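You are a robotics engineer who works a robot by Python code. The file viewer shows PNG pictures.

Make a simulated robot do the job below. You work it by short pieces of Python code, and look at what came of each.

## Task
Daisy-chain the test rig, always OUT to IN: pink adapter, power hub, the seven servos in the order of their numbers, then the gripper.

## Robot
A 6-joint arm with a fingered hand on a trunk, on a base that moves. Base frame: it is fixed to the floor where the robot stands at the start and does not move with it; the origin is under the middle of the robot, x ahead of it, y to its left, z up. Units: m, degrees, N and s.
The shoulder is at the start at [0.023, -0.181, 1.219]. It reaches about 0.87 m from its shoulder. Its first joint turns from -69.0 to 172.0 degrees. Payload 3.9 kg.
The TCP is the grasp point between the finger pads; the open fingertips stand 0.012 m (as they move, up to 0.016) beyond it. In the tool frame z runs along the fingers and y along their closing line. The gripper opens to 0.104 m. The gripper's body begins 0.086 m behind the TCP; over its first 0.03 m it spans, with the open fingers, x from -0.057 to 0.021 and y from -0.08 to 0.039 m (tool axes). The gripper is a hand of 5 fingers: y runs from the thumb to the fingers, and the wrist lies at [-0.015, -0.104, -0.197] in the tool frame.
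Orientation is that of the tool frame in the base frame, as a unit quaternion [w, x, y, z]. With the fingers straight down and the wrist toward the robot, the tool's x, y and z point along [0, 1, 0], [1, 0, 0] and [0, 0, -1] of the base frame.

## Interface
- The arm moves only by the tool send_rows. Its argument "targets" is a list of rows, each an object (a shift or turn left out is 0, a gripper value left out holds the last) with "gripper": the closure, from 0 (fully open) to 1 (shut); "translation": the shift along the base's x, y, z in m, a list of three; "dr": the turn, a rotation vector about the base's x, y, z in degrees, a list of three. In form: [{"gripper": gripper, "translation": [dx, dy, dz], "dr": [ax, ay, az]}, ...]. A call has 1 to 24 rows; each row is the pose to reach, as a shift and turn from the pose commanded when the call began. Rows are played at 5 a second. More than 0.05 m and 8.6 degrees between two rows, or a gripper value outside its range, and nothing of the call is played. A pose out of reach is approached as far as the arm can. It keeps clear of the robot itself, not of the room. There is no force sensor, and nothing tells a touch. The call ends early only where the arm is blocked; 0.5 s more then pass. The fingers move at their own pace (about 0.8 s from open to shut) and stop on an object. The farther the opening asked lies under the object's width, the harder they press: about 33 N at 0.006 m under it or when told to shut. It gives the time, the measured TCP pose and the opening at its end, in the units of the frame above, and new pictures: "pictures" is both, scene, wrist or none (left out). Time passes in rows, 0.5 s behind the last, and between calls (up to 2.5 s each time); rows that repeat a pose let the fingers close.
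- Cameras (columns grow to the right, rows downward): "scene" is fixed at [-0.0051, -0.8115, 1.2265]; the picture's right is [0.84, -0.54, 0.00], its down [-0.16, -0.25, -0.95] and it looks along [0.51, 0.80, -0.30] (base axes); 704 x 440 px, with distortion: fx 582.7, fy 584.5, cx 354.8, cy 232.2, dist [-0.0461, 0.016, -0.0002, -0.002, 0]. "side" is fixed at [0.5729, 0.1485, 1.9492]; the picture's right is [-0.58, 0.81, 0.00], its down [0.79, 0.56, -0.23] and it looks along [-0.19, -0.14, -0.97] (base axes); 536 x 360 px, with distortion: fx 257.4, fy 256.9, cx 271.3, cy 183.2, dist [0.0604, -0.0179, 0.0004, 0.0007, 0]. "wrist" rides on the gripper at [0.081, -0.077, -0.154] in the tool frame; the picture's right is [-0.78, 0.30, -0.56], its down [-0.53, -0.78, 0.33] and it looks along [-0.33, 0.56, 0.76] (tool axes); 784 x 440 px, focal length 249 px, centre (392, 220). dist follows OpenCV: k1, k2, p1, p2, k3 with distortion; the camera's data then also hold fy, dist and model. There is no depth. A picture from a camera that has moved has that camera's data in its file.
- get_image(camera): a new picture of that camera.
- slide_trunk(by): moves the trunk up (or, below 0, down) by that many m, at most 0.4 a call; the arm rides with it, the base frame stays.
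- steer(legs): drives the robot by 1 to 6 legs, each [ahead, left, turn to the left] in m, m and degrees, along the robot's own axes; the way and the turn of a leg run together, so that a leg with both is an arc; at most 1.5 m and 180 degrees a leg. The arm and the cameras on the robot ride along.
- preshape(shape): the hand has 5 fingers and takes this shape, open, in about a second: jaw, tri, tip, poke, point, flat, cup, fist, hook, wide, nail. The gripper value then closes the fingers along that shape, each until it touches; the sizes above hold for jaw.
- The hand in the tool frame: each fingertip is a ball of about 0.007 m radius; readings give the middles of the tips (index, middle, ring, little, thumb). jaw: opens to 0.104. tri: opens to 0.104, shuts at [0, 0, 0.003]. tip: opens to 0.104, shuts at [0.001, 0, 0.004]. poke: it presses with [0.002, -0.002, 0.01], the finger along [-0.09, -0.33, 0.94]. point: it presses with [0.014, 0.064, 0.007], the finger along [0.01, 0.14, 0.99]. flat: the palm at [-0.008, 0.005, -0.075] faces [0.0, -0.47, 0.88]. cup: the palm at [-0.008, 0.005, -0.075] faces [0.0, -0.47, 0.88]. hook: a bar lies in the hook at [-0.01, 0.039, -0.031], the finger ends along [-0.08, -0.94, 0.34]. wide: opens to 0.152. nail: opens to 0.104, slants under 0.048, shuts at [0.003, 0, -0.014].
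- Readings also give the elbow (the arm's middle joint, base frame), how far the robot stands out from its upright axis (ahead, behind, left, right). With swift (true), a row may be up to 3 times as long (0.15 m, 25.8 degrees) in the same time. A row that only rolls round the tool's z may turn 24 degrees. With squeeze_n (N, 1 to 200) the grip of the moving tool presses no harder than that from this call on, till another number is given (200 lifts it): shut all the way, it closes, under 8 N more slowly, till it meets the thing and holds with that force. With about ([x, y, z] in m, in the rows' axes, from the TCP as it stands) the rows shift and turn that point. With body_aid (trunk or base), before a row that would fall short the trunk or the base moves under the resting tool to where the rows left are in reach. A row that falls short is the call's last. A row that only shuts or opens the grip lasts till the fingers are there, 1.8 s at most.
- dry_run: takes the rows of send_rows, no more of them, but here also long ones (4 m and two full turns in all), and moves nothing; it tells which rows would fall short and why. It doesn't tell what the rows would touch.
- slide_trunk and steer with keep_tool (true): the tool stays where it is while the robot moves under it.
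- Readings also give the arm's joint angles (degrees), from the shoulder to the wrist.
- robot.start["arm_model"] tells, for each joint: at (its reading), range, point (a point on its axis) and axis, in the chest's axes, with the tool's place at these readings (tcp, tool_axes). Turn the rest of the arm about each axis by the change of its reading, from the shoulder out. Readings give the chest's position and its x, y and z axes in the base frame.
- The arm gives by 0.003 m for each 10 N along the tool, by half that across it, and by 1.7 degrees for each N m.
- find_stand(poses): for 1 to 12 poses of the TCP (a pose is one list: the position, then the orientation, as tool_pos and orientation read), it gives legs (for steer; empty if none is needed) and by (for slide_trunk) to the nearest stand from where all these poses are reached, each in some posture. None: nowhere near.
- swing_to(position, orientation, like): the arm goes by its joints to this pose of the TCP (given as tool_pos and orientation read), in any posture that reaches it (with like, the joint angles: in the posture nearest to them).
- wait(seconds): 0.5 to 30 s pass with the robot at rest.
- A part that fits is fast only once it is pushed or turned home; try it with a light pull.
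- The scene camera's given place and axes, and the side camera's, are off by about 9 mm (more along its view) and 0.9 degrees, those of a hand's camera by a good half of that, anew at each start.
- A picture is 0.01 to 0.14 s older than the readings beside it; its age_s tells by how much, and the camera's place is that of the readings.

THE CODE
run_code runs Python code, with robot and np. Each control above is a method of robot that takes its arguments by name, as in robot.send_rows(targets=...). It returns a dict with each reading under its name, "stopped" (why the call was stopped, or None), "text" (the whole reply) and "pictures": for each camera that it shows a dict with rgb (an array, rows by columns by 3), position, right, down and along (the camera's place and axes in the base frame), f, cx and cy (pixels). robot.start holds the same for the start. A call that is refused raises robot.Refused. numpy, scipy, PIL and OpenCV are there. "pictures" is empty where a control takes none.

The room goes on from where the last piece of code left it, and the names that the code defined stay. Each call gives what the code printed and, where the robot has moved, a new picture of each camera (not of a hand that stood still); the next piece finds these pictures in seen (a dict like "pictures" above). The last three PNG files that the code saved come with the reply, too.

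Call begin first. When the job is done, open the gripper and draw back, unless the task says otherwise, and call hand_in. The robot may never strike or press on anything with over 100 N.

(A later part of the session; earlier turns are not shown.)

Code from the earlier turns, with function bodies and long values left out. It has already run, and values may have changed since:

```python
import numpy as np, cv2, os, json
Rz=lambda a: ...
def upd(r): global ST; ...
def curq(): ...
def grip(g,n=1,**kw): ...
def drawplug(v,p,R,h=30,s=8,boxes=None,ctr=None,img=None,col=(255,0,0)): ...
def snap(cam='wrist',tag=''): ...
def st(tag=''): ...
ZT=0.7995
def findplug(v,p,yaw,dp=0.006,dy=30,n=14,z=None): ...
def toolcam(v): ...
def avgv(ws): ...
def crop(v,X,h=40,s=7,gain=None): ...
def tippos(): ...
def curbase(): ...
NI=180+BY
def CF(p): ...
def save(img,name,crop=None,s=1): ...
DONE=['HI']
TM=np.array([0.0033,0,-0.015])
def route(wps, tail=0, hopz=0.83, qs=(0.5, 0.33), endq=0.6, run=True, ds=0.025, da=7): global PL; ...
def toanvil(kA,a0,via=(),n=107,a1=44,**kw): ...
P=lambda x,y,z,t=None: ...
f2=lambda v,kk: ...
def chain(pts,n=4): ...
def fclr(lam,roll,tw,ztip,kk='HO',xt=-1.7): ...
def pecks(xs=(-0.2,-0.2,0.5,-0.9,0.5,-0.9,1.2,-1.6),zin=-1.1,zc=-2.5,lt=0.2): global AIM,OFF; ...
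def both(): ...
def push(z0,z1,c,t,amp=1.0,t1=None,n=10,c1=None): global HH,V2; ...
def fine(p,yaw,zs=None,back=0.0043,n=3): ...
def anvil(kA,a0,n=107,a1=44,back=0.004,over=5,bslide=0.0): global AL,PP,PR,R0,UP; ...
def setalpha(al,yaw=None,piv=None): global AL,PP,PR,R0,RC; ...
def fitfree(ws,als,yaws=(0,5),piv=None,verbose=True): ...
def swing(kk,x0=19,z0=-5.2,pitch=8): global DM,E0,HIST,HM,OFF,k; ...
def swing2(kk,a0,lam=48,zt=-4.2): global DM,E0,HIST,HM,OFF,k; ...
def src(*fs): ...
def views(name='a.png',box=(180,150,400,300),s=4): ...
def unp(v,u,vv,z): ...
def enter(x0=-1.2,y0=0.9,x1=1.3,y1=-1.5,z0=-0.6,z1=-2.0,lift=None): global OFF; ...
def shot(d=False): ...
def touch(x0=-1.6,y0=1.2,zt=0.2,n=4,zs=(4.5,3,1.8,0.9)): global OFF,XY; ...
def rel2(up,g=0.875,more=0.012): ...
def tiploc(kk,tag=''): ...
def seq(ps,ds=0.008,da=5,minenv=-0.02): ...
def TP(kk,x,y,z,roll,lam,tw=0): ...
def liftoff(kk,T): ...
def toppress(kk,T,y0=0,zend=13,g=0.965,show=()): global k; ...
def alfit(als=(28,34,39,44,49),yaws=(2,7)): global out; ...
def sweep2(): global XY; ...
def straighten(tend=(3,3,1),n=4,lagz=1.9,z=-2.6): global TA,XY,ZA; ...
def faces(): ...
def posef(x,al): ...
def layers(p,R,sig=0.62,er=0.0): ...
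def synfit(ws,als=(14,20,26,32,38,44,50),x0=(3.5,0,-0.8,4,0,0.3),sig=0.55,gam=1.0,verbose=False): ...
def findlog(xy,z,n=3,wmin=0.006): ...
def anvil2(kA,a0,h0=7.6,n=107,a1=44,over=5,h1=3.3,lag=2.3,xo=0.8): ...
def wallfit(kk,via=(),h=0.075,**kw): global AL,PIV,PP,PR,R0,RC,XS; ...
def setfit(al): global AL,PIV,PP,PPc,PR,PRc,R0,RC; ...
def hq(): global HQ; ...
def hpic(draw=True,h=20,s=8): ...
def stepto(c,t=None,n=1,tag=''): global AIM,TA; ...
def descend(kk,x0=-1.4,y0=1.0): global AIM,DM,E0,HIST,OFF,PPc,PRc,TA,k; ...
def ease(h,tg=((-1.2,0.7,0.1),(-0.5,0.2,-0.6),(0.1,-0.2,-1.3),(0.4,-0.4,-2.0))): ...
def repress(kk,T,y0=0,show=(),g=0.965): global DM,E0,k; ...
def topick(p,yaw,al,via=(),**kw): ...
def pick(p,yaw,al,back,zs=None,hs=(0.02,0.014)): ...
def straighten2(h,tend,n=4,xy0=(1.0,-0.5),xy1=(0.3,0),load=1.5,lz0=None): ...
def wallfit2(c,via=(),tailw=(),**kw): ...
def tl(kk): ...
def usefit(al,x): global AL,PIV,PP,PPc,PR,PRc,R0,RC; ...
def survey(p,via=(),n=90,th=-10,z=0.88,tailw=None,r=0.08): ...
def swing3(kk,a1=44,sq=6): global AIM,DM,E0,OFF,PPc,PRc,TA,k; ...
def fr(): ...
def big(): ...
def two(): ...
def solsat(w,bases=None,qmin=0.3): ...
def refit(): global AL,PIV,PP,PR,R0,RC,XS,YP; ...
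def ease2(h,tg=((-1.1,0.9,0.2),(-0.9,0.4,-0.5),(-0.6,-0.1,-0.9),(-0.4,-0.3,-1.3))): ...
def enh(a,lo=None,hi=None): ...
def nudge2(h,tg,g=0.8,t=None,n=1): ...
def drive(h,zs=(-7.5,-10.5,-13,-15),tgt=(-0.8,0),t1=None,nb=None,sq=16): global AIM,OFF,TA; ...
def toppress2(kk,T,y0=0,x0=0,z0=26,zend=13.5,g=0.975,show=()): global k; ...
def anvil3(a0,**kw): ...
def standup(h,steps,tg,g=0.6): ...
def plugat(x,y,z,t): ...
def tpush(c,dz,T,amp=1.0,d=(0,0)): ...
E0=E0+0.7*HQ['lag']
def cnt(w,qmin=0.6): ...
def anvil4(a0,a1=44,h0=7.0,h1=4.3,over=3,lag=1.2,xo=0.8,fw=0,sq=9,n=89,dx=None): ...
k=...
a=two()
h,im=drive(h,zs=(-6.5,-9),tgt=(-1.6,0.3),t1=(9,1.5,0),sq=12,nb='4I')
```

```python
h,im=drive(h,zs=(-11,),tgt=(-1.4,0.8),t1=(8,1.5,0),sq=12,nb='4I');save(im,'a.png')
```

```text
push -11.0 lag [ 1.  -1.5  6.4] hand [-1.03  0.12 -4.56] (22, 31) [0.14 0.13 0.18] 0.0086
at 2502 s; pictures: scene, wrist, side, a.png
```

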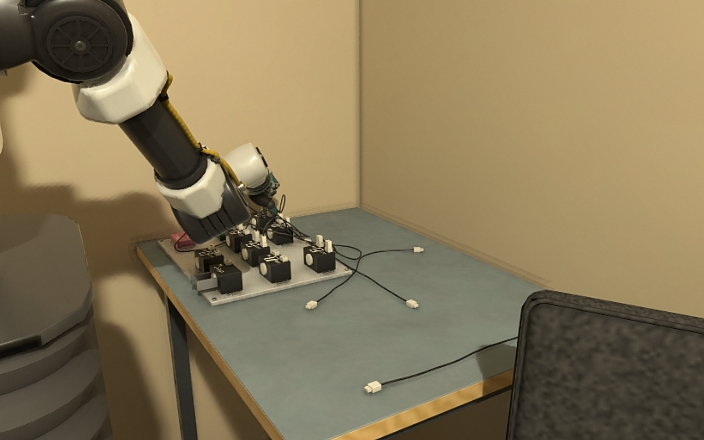

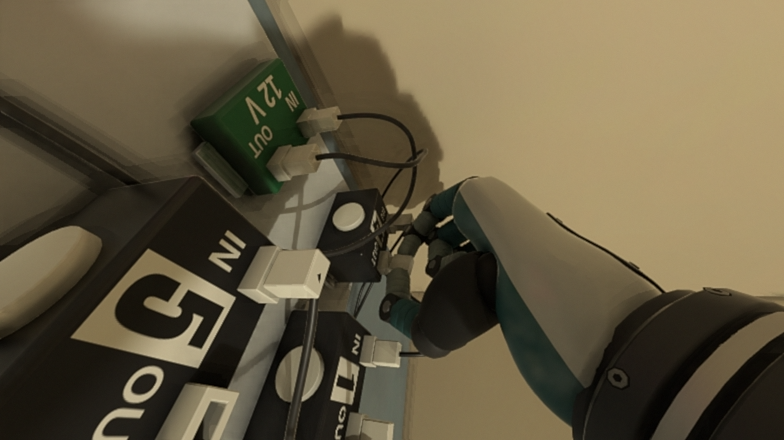

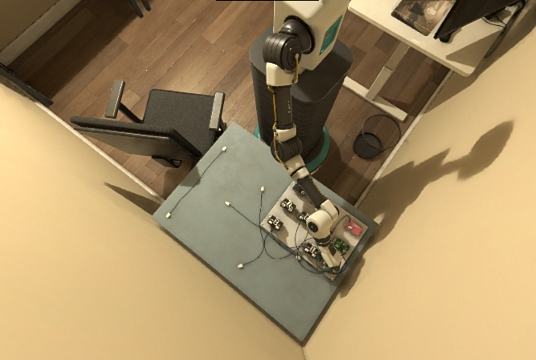

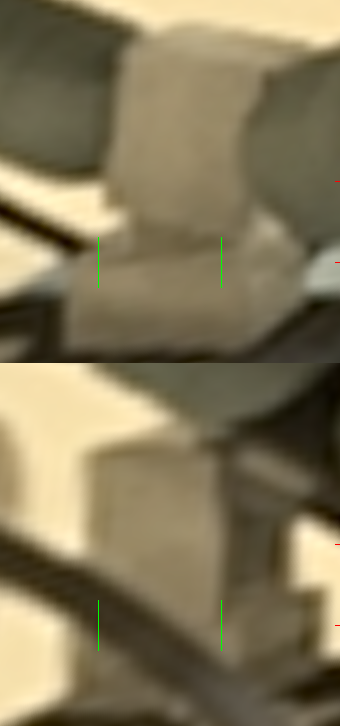

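```python
rel2(0.006,g=0.885,more=0.015);h=hq();a=two()
T=(6,40,10);seq([TP(k,-0.8,0.0,27,*T)],ds=0.004,da=3);hq();E0=E0+0.7*HQ['lag'];b=two();r,v2=tiploc(k)
save(np.hstack([a,b,cv2.resize(hpic(False,45,8),(726,726))]),'a.png')
```

```text
lag [ 0.2 -0.3 -0.3] hand [-0.74  0.87 11.49] (33, 46) [0.12 0.14 0.15] 0.0133
  tips [[-1.6, 14.0, 27.1], [2.4, -14.7, 24.4]]
at 2506 s; pictures: scene, wrist, side, a.png
```

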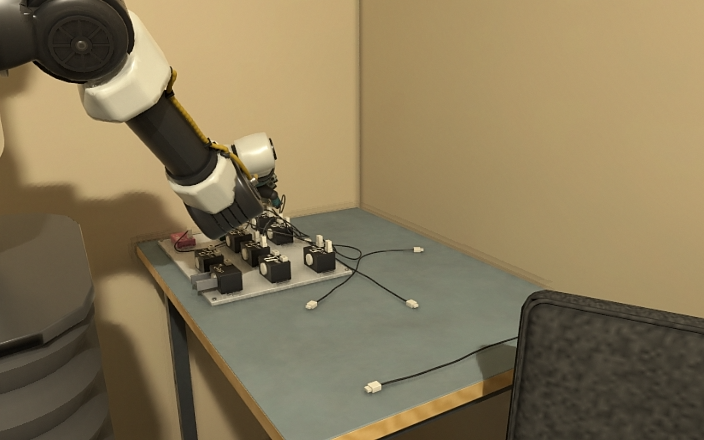

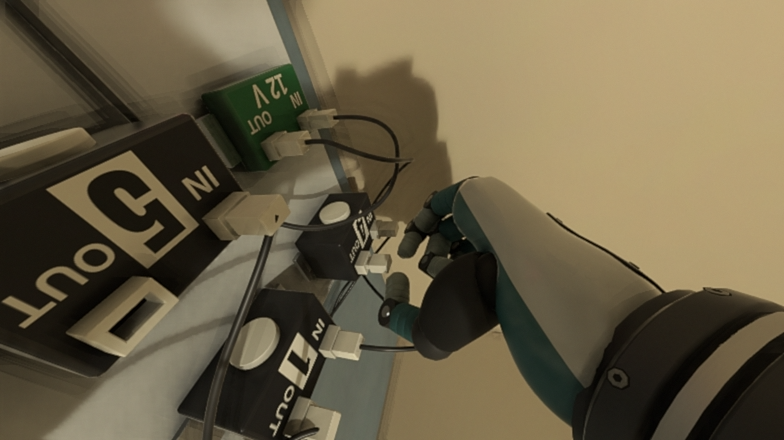

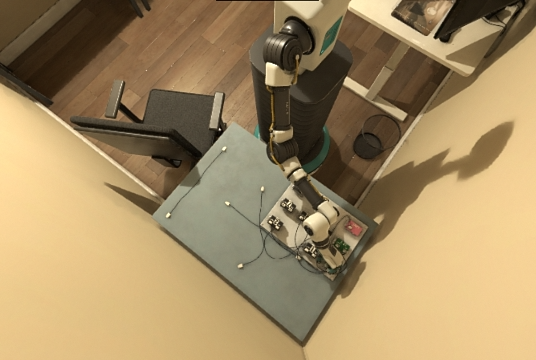

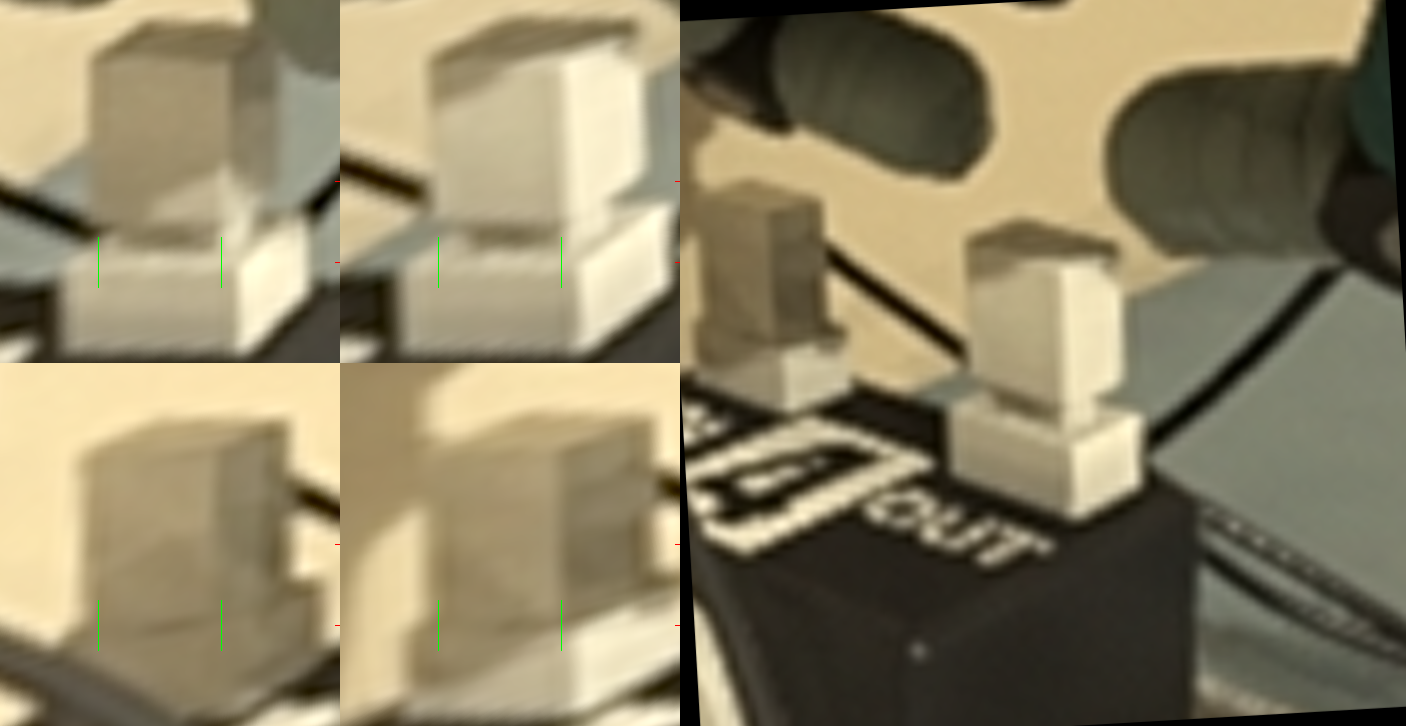

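```python
grip(0.98,3,squeeze_n=20);c=np.array([-1.3,0.3,27.]);seq([TP(k,*c,*T)],ds=0.004);r,v2=tiploc(k);ims=[f2(v2,k)]
c,a=tpush(c,-3.5,T,0.0);ims.append(a)
c,a=tpush(c,-2.5,T,0.4);ims.append(a)
save(np.hstack(ims),'a.png')
```

```text
lag [ 0.2  0.1 -0.5] hand [-1.59  2.18 11.88] (32, 44) [0.12 0.13 0.15] 0.0024
  tips [[-2.3, 8.6, 25.7], [1.5, -9.1, 26.2]]
 lag [0.1 0.1 1.1] hand [-1.62  2.11 10.04] (33, 44) [0.11 0.1  0.15] 0.0028
  tips [[-2.2, 8.6, 23.9], [1.5, -9.2, 24.4]]
 lag [-0.  -0.9  3.5] hand [-1.81  1.15  9.89] (30, 40) [0.12 0.13 0.16] 0.0025
  tips [[-2.8, 8.5, 24.1], [0.9, -7.9, 24.7]]
at 2512 s; pictures: scene, wrist, side, a.png
```

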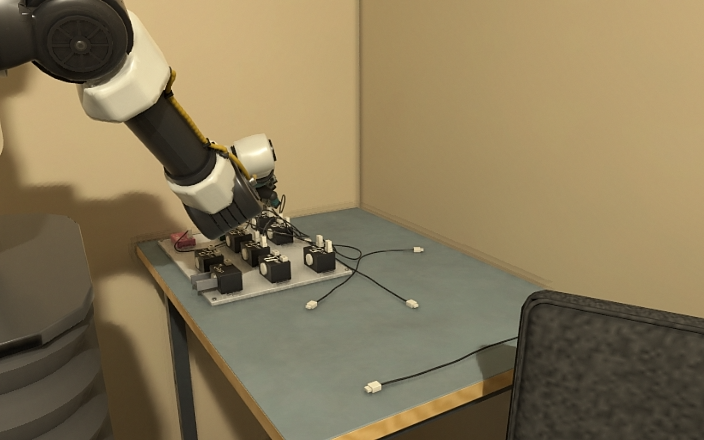

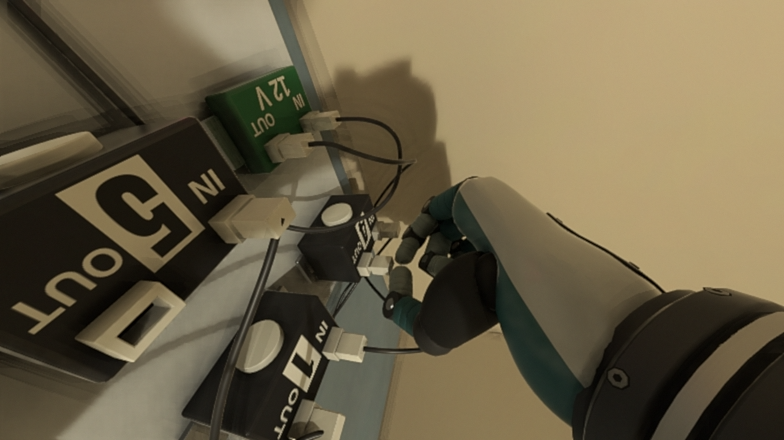

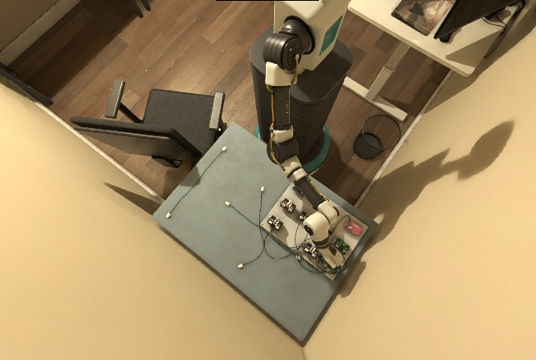

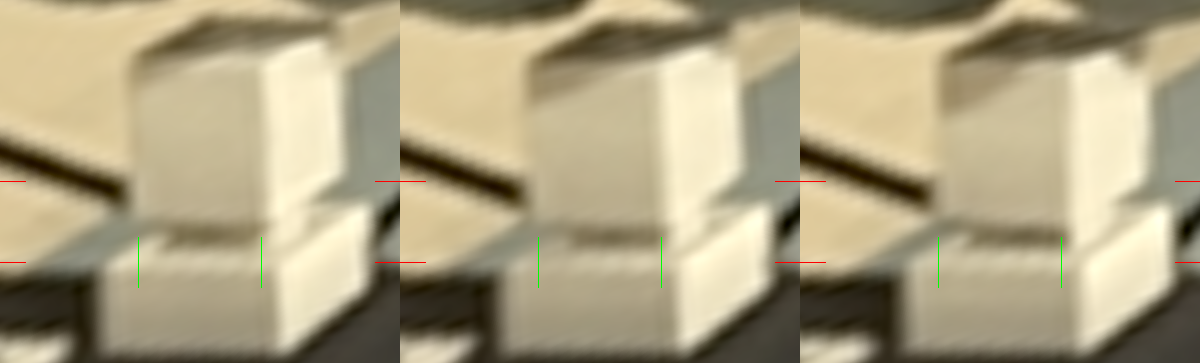

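```python
ims=[]
c,a=tpush(c,-2.5,T,0.7);ims.append(a)
c,a=tpush(c,-2.0,T,0.7);ims.append(a)
save(np.hstack(ims),'a.png');print(c)
```

```text
lag [ 0.4 -0.8  4.1] hand [-1.33  1.18  8.03] (29, 41) [0.11 0.12 0.17] 0.0042
  tips [[-2.6, 8.4, 22.2], [-0.2, -9.1, 22.9]]
 lag [0.8 0.6 3.4] hand [-0.94  2.7   5.29] (29, 39) [0.11 0.12 0.15] 0.0018
  tips [[-1.7, 7.2, 19.6], [-0.6, -5.6, 23.2]]
[-1.3  0.3 16.5]
at 2517 s; pictures: scene, wrist, side, a.png
```

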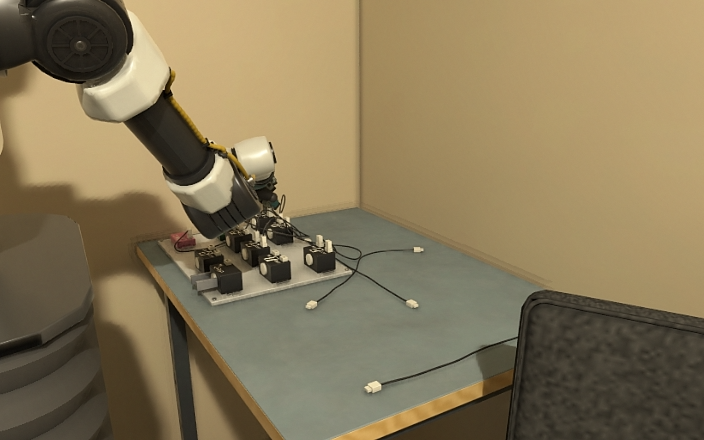

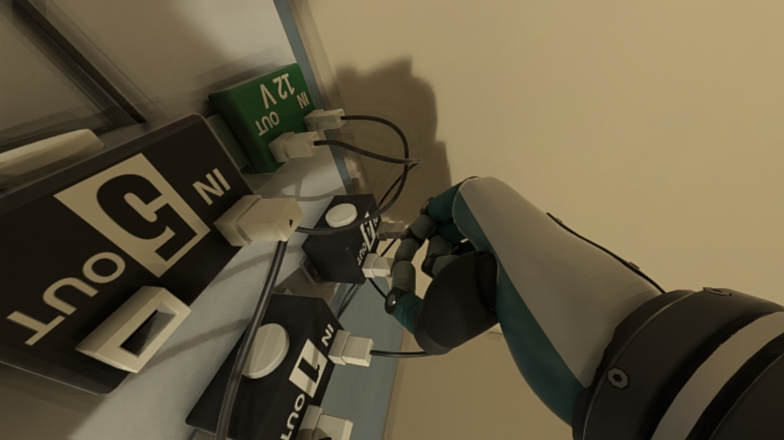

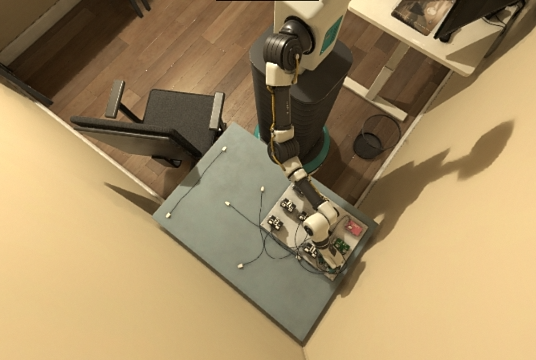

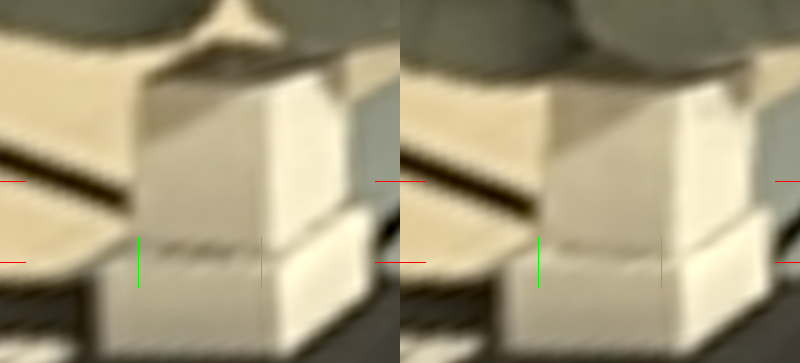

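```python
c,a=tpush(c,-2.0,T,0.6);liftoff(k,T);hq();save(np.hstack([np.vstack([a[:,40:380],a[:,40:380]]),two(),cv2.resize(hpic(False,45,8),(726,726))]),'a.png');print(DONE)
```

```text
lag [0.1 0.6 4.7] hand [-1.68  2.7   4.6 ] (29, 40) [0.12 0.12 0.14] 0.0013
  tips [[-2.1, 7.2, 17.8], [-0.1, -5.1, 21.8]]
['HI', 'LO', '1I', 'HO', '1O', '2I', '3I', '2O', '3O', '4I', '5I', '4O']
at 2522 s; pictures: scene, wrist, side, a.png
```

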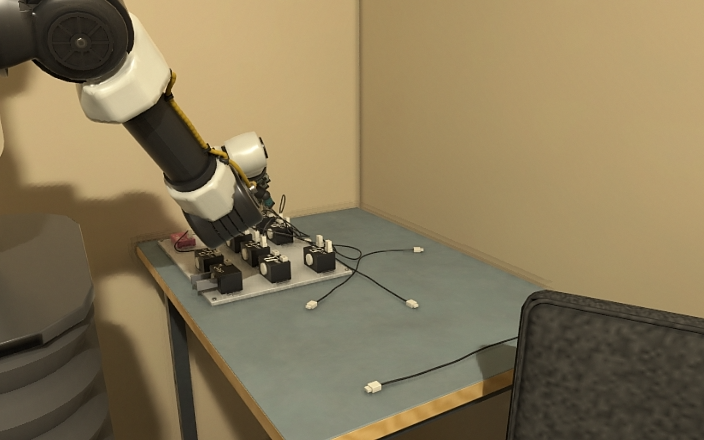

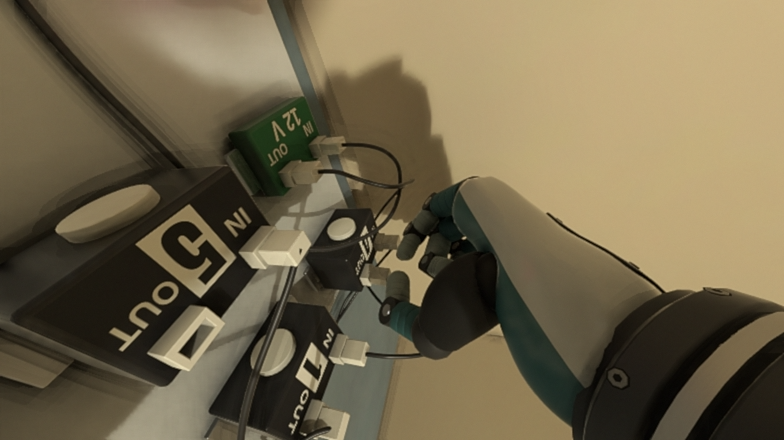

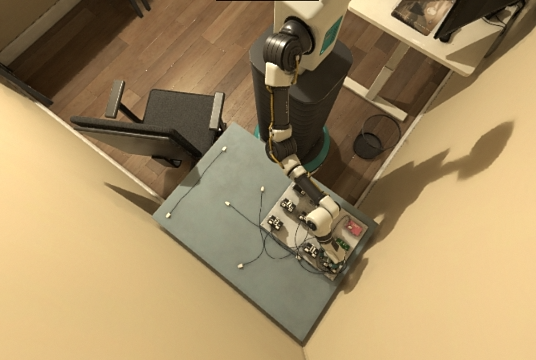

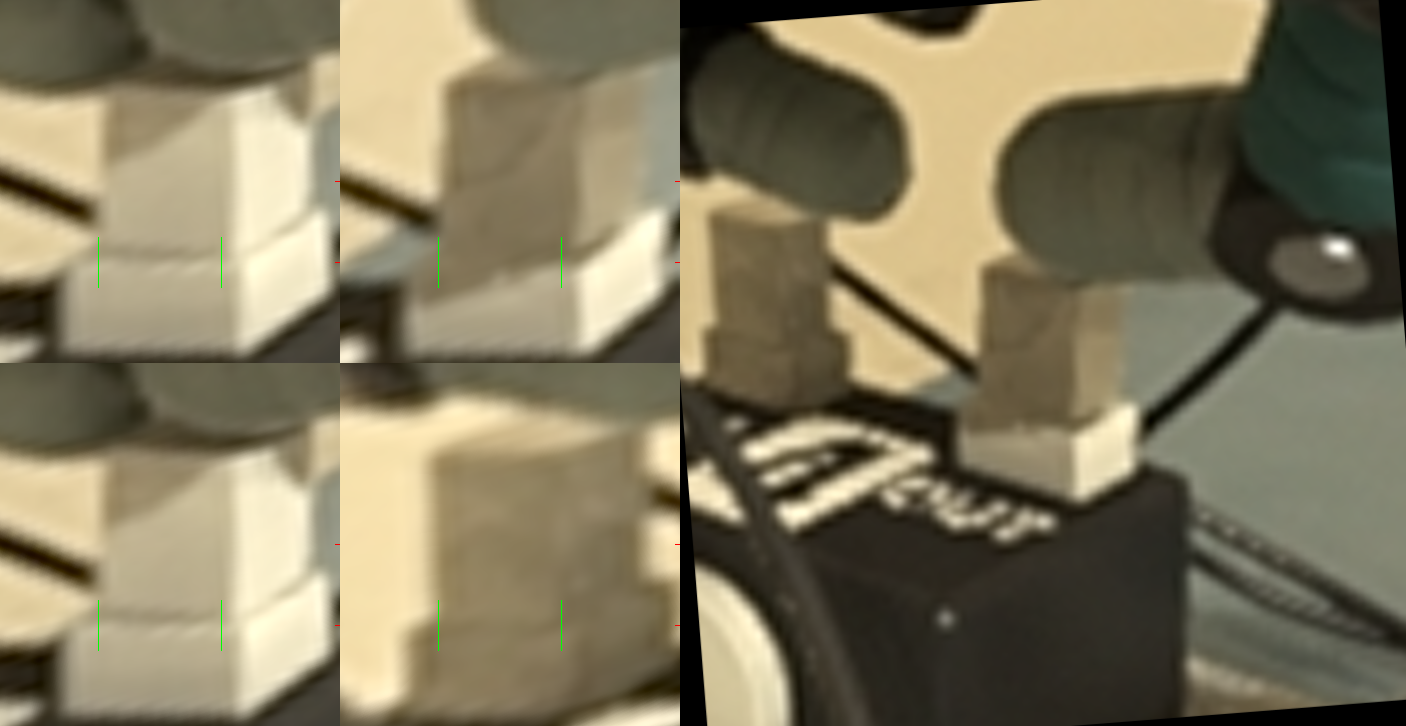

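```python
c=tippos();grip(0.77,1)
route([[c[0]-0.005,c[1],0.96,NI,35],[0.48,0.24,0.99,145,5],[0.50,0.08,0.97,100,-12]],hopz=0.9)
s0=snap('scene');w=snap()
save(cv2.resize(s0['rgb'][190:420,150:540],None,fx=3,fy=3,interpolation=cv2.INTER_CUBIC),'a.png')
s_=CF(s0);print(curbase())
```

```text
base [-0.1  -0.16 84.7   1.25] poses 0 5 u 1.3 [ 30.  30.  66.  10. -46. -34.] [ 29.  38.  85.  14. -76.  -4.]
base [-0.1  -0.22 70.8   1.25] poses 5 13 u 1.3 [ 57.  10.  49.  -7. -64. -17.] [ 13.  40. 108.  12. -92.  70.]
planned in 8 s
hop to [-0.097 -0.213 70.7    1.248] want [-0.098 -0.215 70.804  1.248] u 0.94 tool moved [-1.   3.6  0.4] q [ 57.   9.  49.  -7. -64. -17.]
[-0.0968 -0.2133 70.7     1.2488]
at 2533 s; pictures: scene, wrist, side, a.png
```

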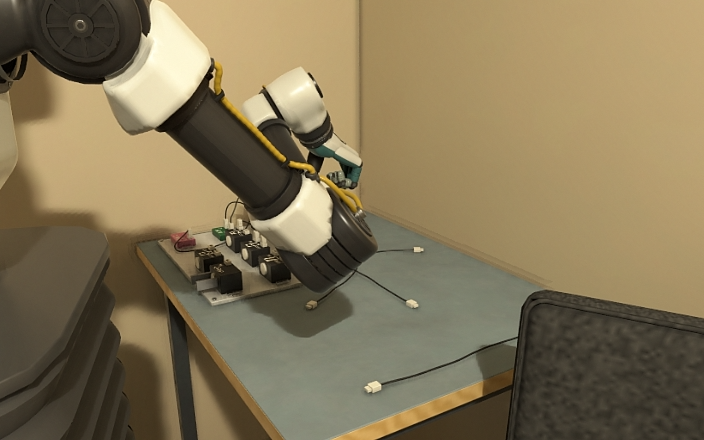

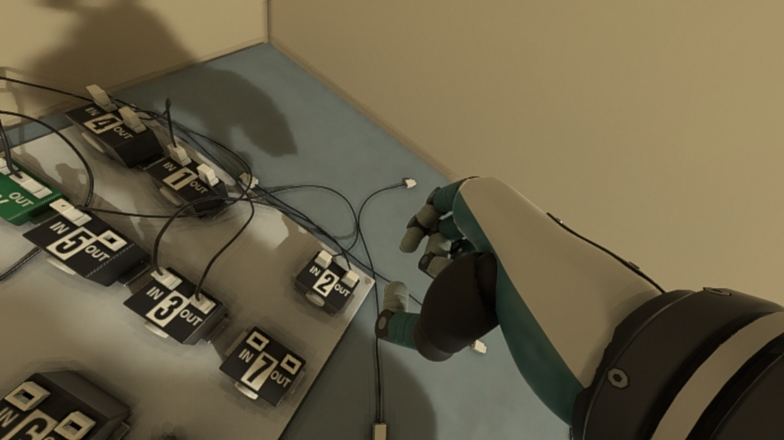

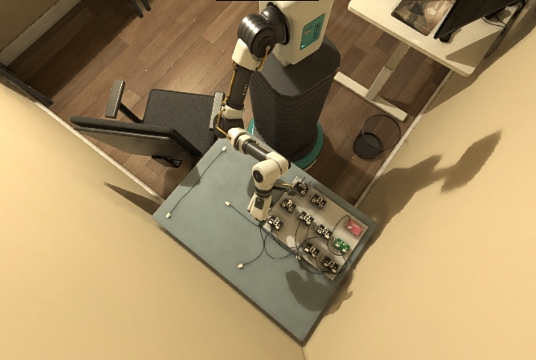

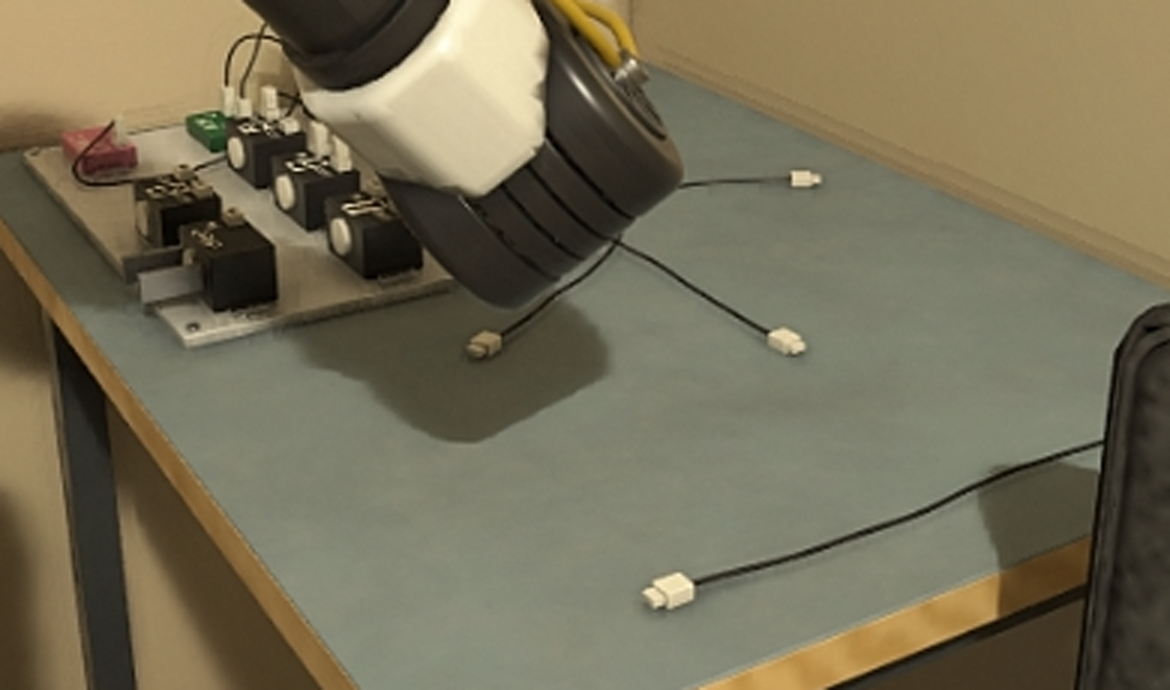

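```python
p=unp(s_,311,305,ZT+0.004);print(p,cnt([p[0],p[1],0.806,205,-26]),cnt([p[0],p[1],0.806,205,-12]))
v,im=survey(p,via=[[0.45,0.02,0.95,150,-12]],n=205,th=-15,z=0.87,tailw=[[p[0],p[1],0.807,205,-26]],r=0.09)
p,yaw,s1=findplug(v,p,205,0.005,20);print(p,yaw,s1)
save(im,'a.png');save(drawplug(v,p,Rz(yaw),h=30,s=7),'b.png')
```

```text
[ 0.4095 -0.0221  0.8035] 18/0 27/0
base [-0.1  -0.21 70.7   1.25] poses 0 0 u 1.3 [ 13.  40. 108.  12. -92.  70.] [ 13.  40. 108.  12. -92.  70.]
base [-0.11 -0.25 59.78  1.25] poses 0 13 u 1.12 [ 35.  12.  88.  -9. -88.  48.] [ 34.  28.  57.  68. -99. -56.]
planned in 7 s
hop to [-0.11 -0.25 59.8   1.25] want [-0.108 -0.252 59.783  1.249] u 0.94 tool moved [ 1.4 -0.4 -3. ] q [ 35.  12.  89.  -9. -89.  48.]
[ 0.4105 -0.0209  0.8033] 207.78165458175528 54.131887912344396
at 2542 s; pictures: scene, wrist, side, a.png, b.png
```

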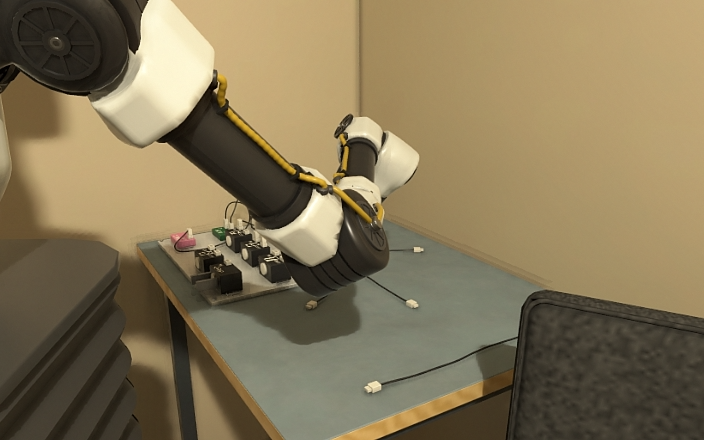

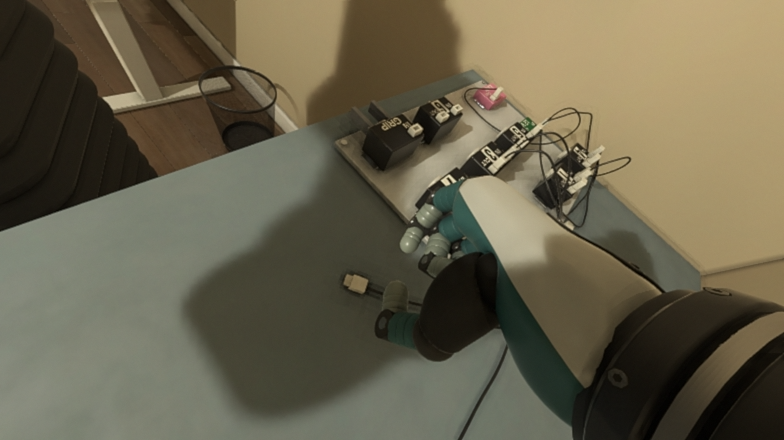

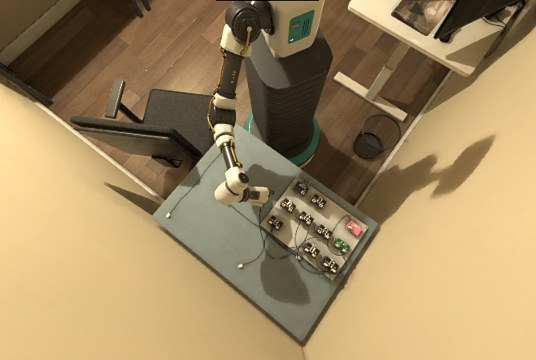

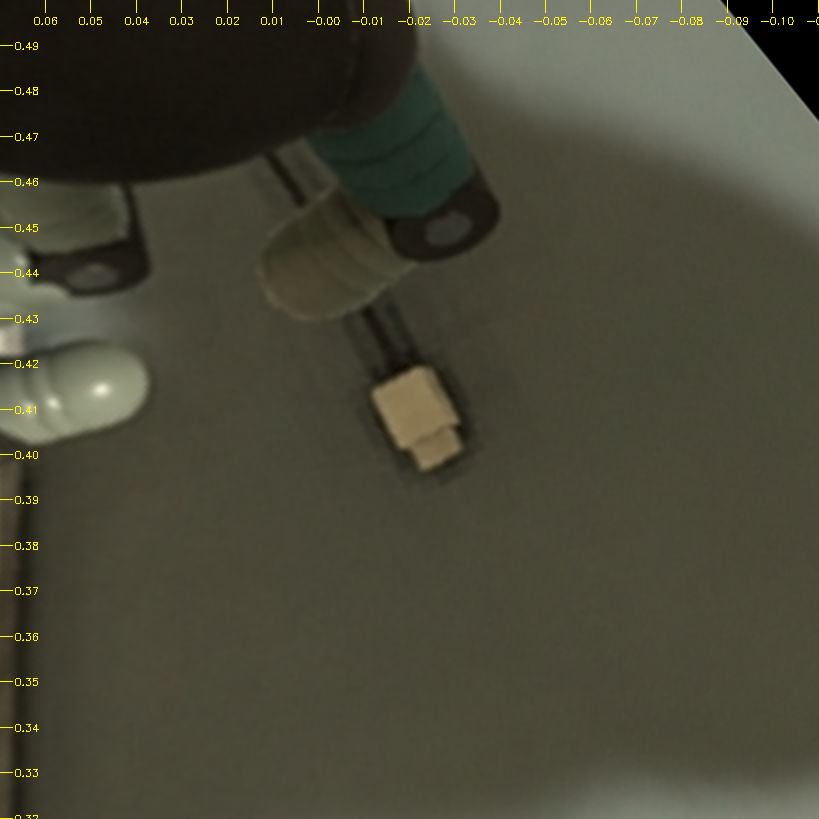

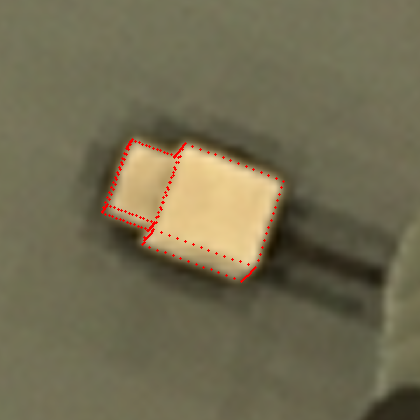

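```python
p,yaw,s1,a=topick(p,yaw,26)
p,yaw,im=pick(p,yaw,26,0.0014);save(im,'a.png')
```

```text
same stand, u 0.75
planned in 0 s
[ 0.4116 -0.0211  0.8033] 207.2 32
plug [ 0.4114 -0.0214  0.8033] 208.0 spread [0.29 0.13 0.  ] scores [39, 43] bias [-2.4 -1.   2. ]
down dp [0.9 1.6 1.7] w 0.0237 [0.0028, 0.0184, -0.0145] [0.002, -0.0198, -0.0155]
tip mid rel plug [-2.2 -1.2  5.1] 207.7 51
tip mid rel plug [-2.3 -0.5  5.1] 207.7 55
tip mid rel plug [-1.5  0.4  5.1] 208.1 55
shut dp [1.4 0.3 1.2] w 0.0082 [0.0051, 0.0095, -0.0141] [0.0029, -0.0131, -0.0162]
up dp [ 0.7  0.7 -1.1] w 0.0076 [0.0051, 0.0095, -0.0141] [0.0026, -0.0129, -0.0156]
at 2551 s; pictures: scene, wrist, side, a.png
```

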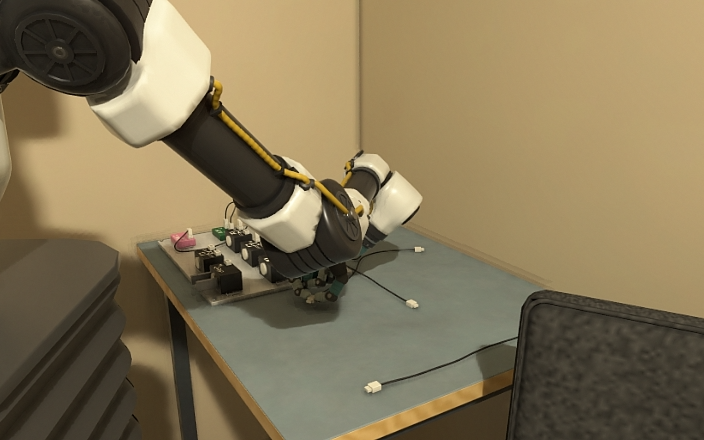

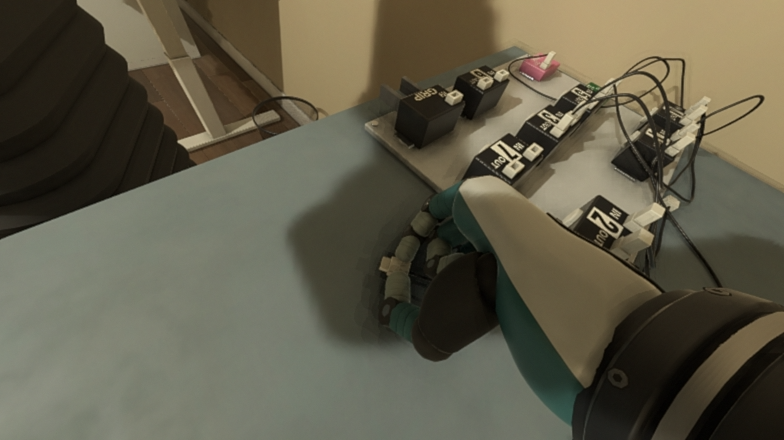

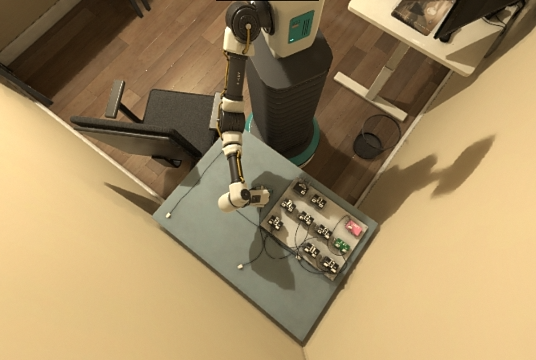

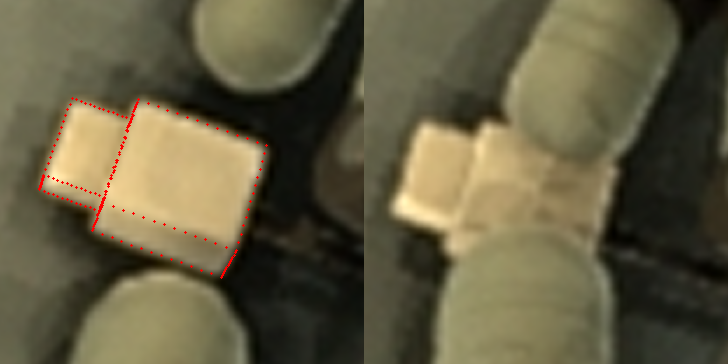

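```python
route([[0.43,-0.02,0.90,195,-22],[0.50,-0.01,1.02,160,-15],[0.60,0.03,1.13,125,-12],[0.63,0.04,1.215,110,-10]],hopz=0.88);st();print(curbase(),np.round(curq()))
```

```text
same stand, u 0.56
planned in 0 s
 dp [0.9 0.4 1.6] w 0.0076 [0.0051, 0.0095, -0.0141] [0.0026, -0.0129, -0.0156]
[-0.1102 -0.2499 59.8     1.2491] [ 75.  26.  62.   4. -98.  23.]
at 2559 s; pictures: scene, wrist, side
```

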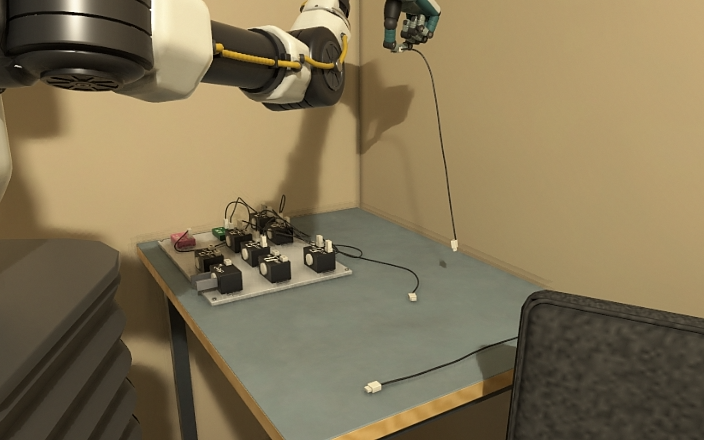

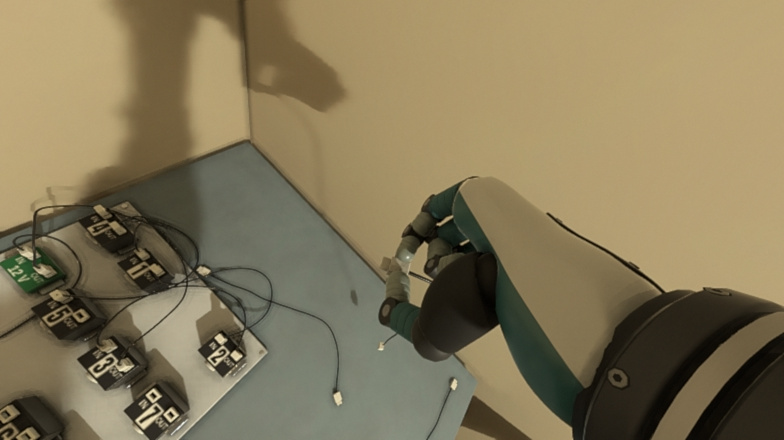

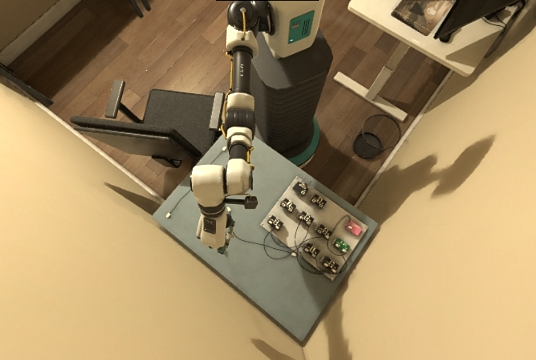

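```python
route([[0.52,-0.07,1.215,105,-10],[0.43,-0.13,1.21,100,-10]],hopz=0.88)
upd(robot.wait(seconds=2));sA=snap('scene')
route([[0.43,-0.13,1.17,100,-10],[0.425,-0.07,1.10,97,-14],[0.42,0.0,1.02,93,-18],[0.415,0.06,0.96,89,-22]],hopz=0.88);st()
tv=toolcam(avgv([snap(),snap()]));save(np.hstack([sA['rgb'],cv2.resize(crop(tv,TM,30,8)[0],(440,440))]),'a.png');print(curbase())
```

```text
base [-0.11 -0.25 59.8   1.25] poses 0 0 u 1.25 [ 75.  26.  61.   5. -98.  23.] [ 75.  26.  61.   5. -98.  23.]
base [-0.17 -0.13 45.06  1.33] poses 0 7 u 0.71 [ 75.  21.  41.   9. -79.  12.] [  30.   53.  116.   42. -103.   50.]
base [-0.31 -0.18 46.92  1.33] poses 7 9 u 1.21 [ 59.  34.  68.  18. -91.  21.] [ 46.  42.  88.  27. -98.  32.]
planned in 12 s
hop to [-0.163 -0.131 45.4    1.328] want [-0.168 -0.131 45.064  1.33 ] u 0.91 tool moved [1.6 3.6 0.7] q [ 74.  20.  45.   9. -82.  13.]
hop to [-0.312 -0.176 46.6    1.329] want [-0.314 -0.177 46.917  1.33 ] u 0.74 tool moved [-0.2 -1.3 -0.2] q [ 60.  34.  69.  18. -92.  21.]
same stand, u 1.17
planned in 0 s
 dp [-1.6  0.1  1.1] w 0.007 [0.0049, 0.0102, -0.0133] [0.0045, -0.0131, -0.0148]
[-0.312  -0.1756 46.6     1.3269]
at 2587 s; pictures: scene, wrist, side, a.png
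```

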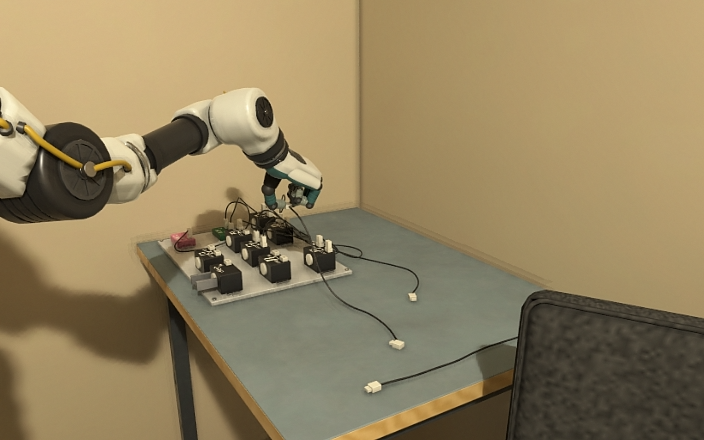

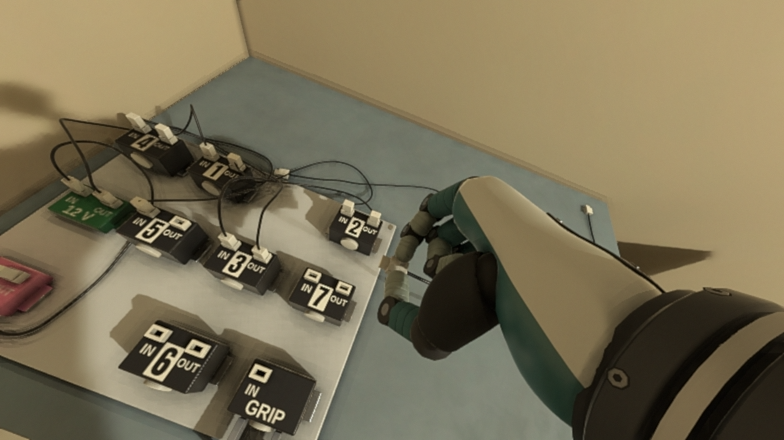

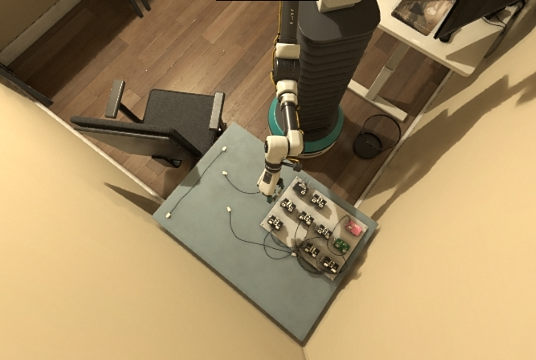

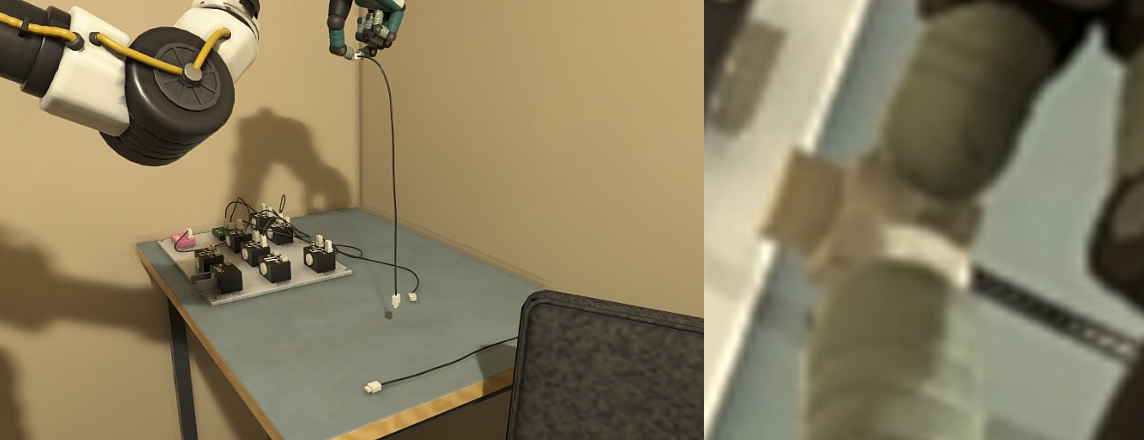

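```python
toanvil('7O',16,[],n=89,hopz=0.85);st()
im=anvil3(16,xo=0.3,h1=4.4,over=2);save(im,'a.png');print(curbase())
```

```text
base [-0.31 -0.18 46.6   1.33] poses 0 0 u 1.3 [ 41.  12.  56.  -3. -56.  51.] [ 41.  12.  56.  -3. -56.  51.]
base [-0.3  -0.18 54.31  1.25] poses 0 8 u 1.3 [ 33.  24.  81.   5. -75.  57.] [ 27.  22.  69.  14. -42.  65.]
planned in 7 s
hop to [-0.302 -0.174 54.6    1.249] want [-0.299 -0.176 54.312  1.25 ] u 0.94 tool moved [0.3 0.2 0.5] q [ 34.  24.  82.   5. -76.  58.]
 dp [-1.3  2.7  0.9] w 0.0069 [0.0049, 0.0102, -0.0133] [0.0045, -0.0131, -0.0148]
loc e [-0.9  2.2  0. ] d [ 0.8 -1.5  0.1  0.  -0.   0. ] (90, 111, array([0.1 , 0.1 , 0.25, 0.07, 0.08, 0.03]))
loc e [-0.6  1.4 -0.4] d [-0.2 -0.3  0.6  0.  -0.   0. ] (89, 109, array([0.09, 0.09, 0.26, 0.07, 0.08, 0.03]))
loc e [0.2 1.5 1.9] d [-1.1 -1.3 -0.2 -0.1  0.1  0.1] (105, 132, array([0.12, 0.12, 0.34, 0.09, 0.11, 0.04]))
tip mid over rim [ 0.9 -0.5  6.6] lag 2.2 0.0075
loc e [0.2 1.6 2.8] d [-0.  -0.9  0.8  0.1  0.   0.2] (126, 158, array([0.1 , 0.15, 0.34, 0.09, 0.07, 0.04]))
tip mid over rim [ 1.  -0.4  5.2] lag 3.0 0.0074
lifted dp [-0.3  1.   0.4] w 0.0058 [0.003, 0.0093, -0.013] [0.0015, -0.0127, -0.0153]
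[-0.302  -0.1744 54.6     1.2492]
at 2604 s; pictures: scene, wrist, side, a.png
```

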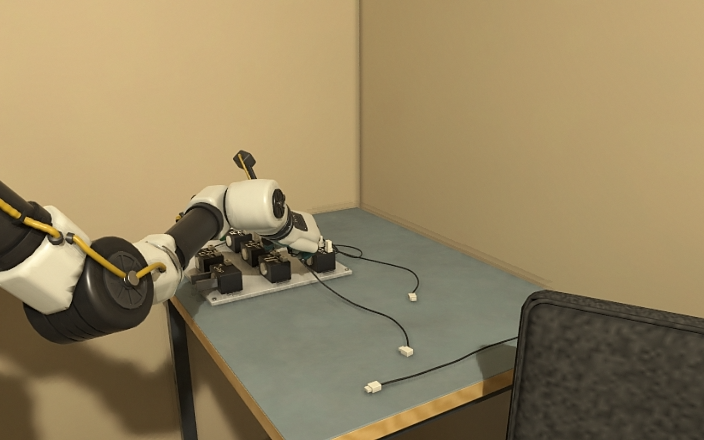

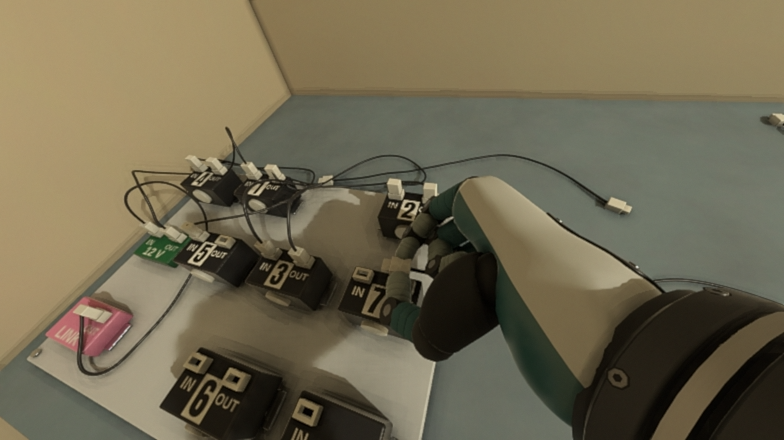

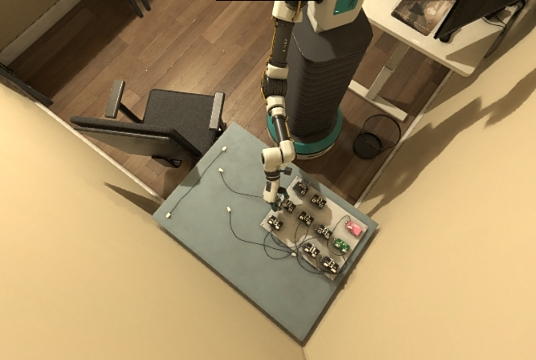

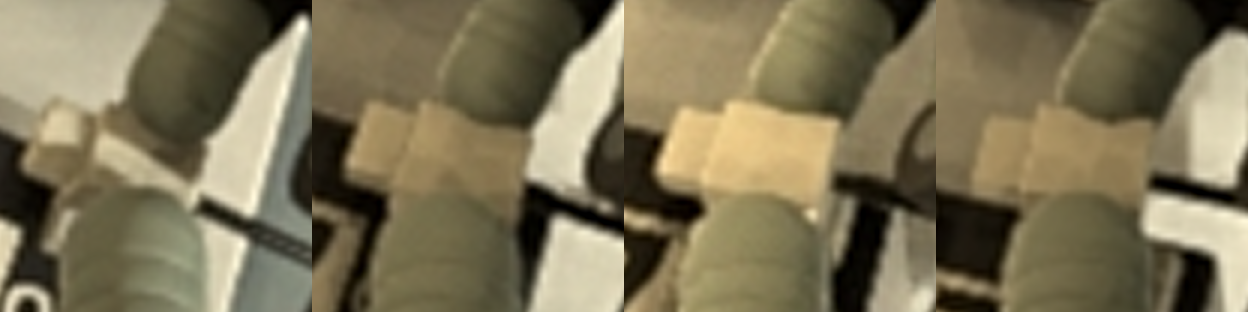

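```python
im=anvil4(36,a1=44,h0=6.2,h1=4.0,over=2,lag=1.2,xo=0.3,sq=12,dx=0.0004);save(im,'a.png')
```

```text
loc e [-0.3  2.1 -0.4] d [ 0.3 -0.6 -0.2 -0.   0.1  0.1] (106, 133, array([0.14, 0.15, 0.32, 0.08, 0.11, 0.04]))
loc e [-0.4  2.   0.2] d [-0.1 -1.3  1.6 -0.   0.   0.2] (108, 137, array([0.12, 0.13, 0.32, 0.08, 0.09, 0.04]))
loc e [-0.4  2.   3.7] d [ 0.2 -0.8 -0.  -0.1  0.1  0.2] (110, 139, array([0.13, 0.16, 0.34, 0.09, 0.1 , 0.04]))
tip mid over rim [ 0.1 -0.3  7.8] lag 3.8 0.0075
loc e [0.2 2.1 6.8] d [ 0.2 -1.9 -0.4 -0.   0.1  0.2] (114, 145, array([0.13, 0.16, 0.28, 0.07, 0.09, 0.04]))
tip mid over rim [ 0.5 -0.3  7.3] lag 6.8 0.0082
lifted dp [-2.3  1.5 -0.6] w 0.0055 [0.0039, 0.0093, -0.0135] [0.0015, -0.0127, -0.0153]
at 2619 s; pictures: scene, wrist, side, a.png
```

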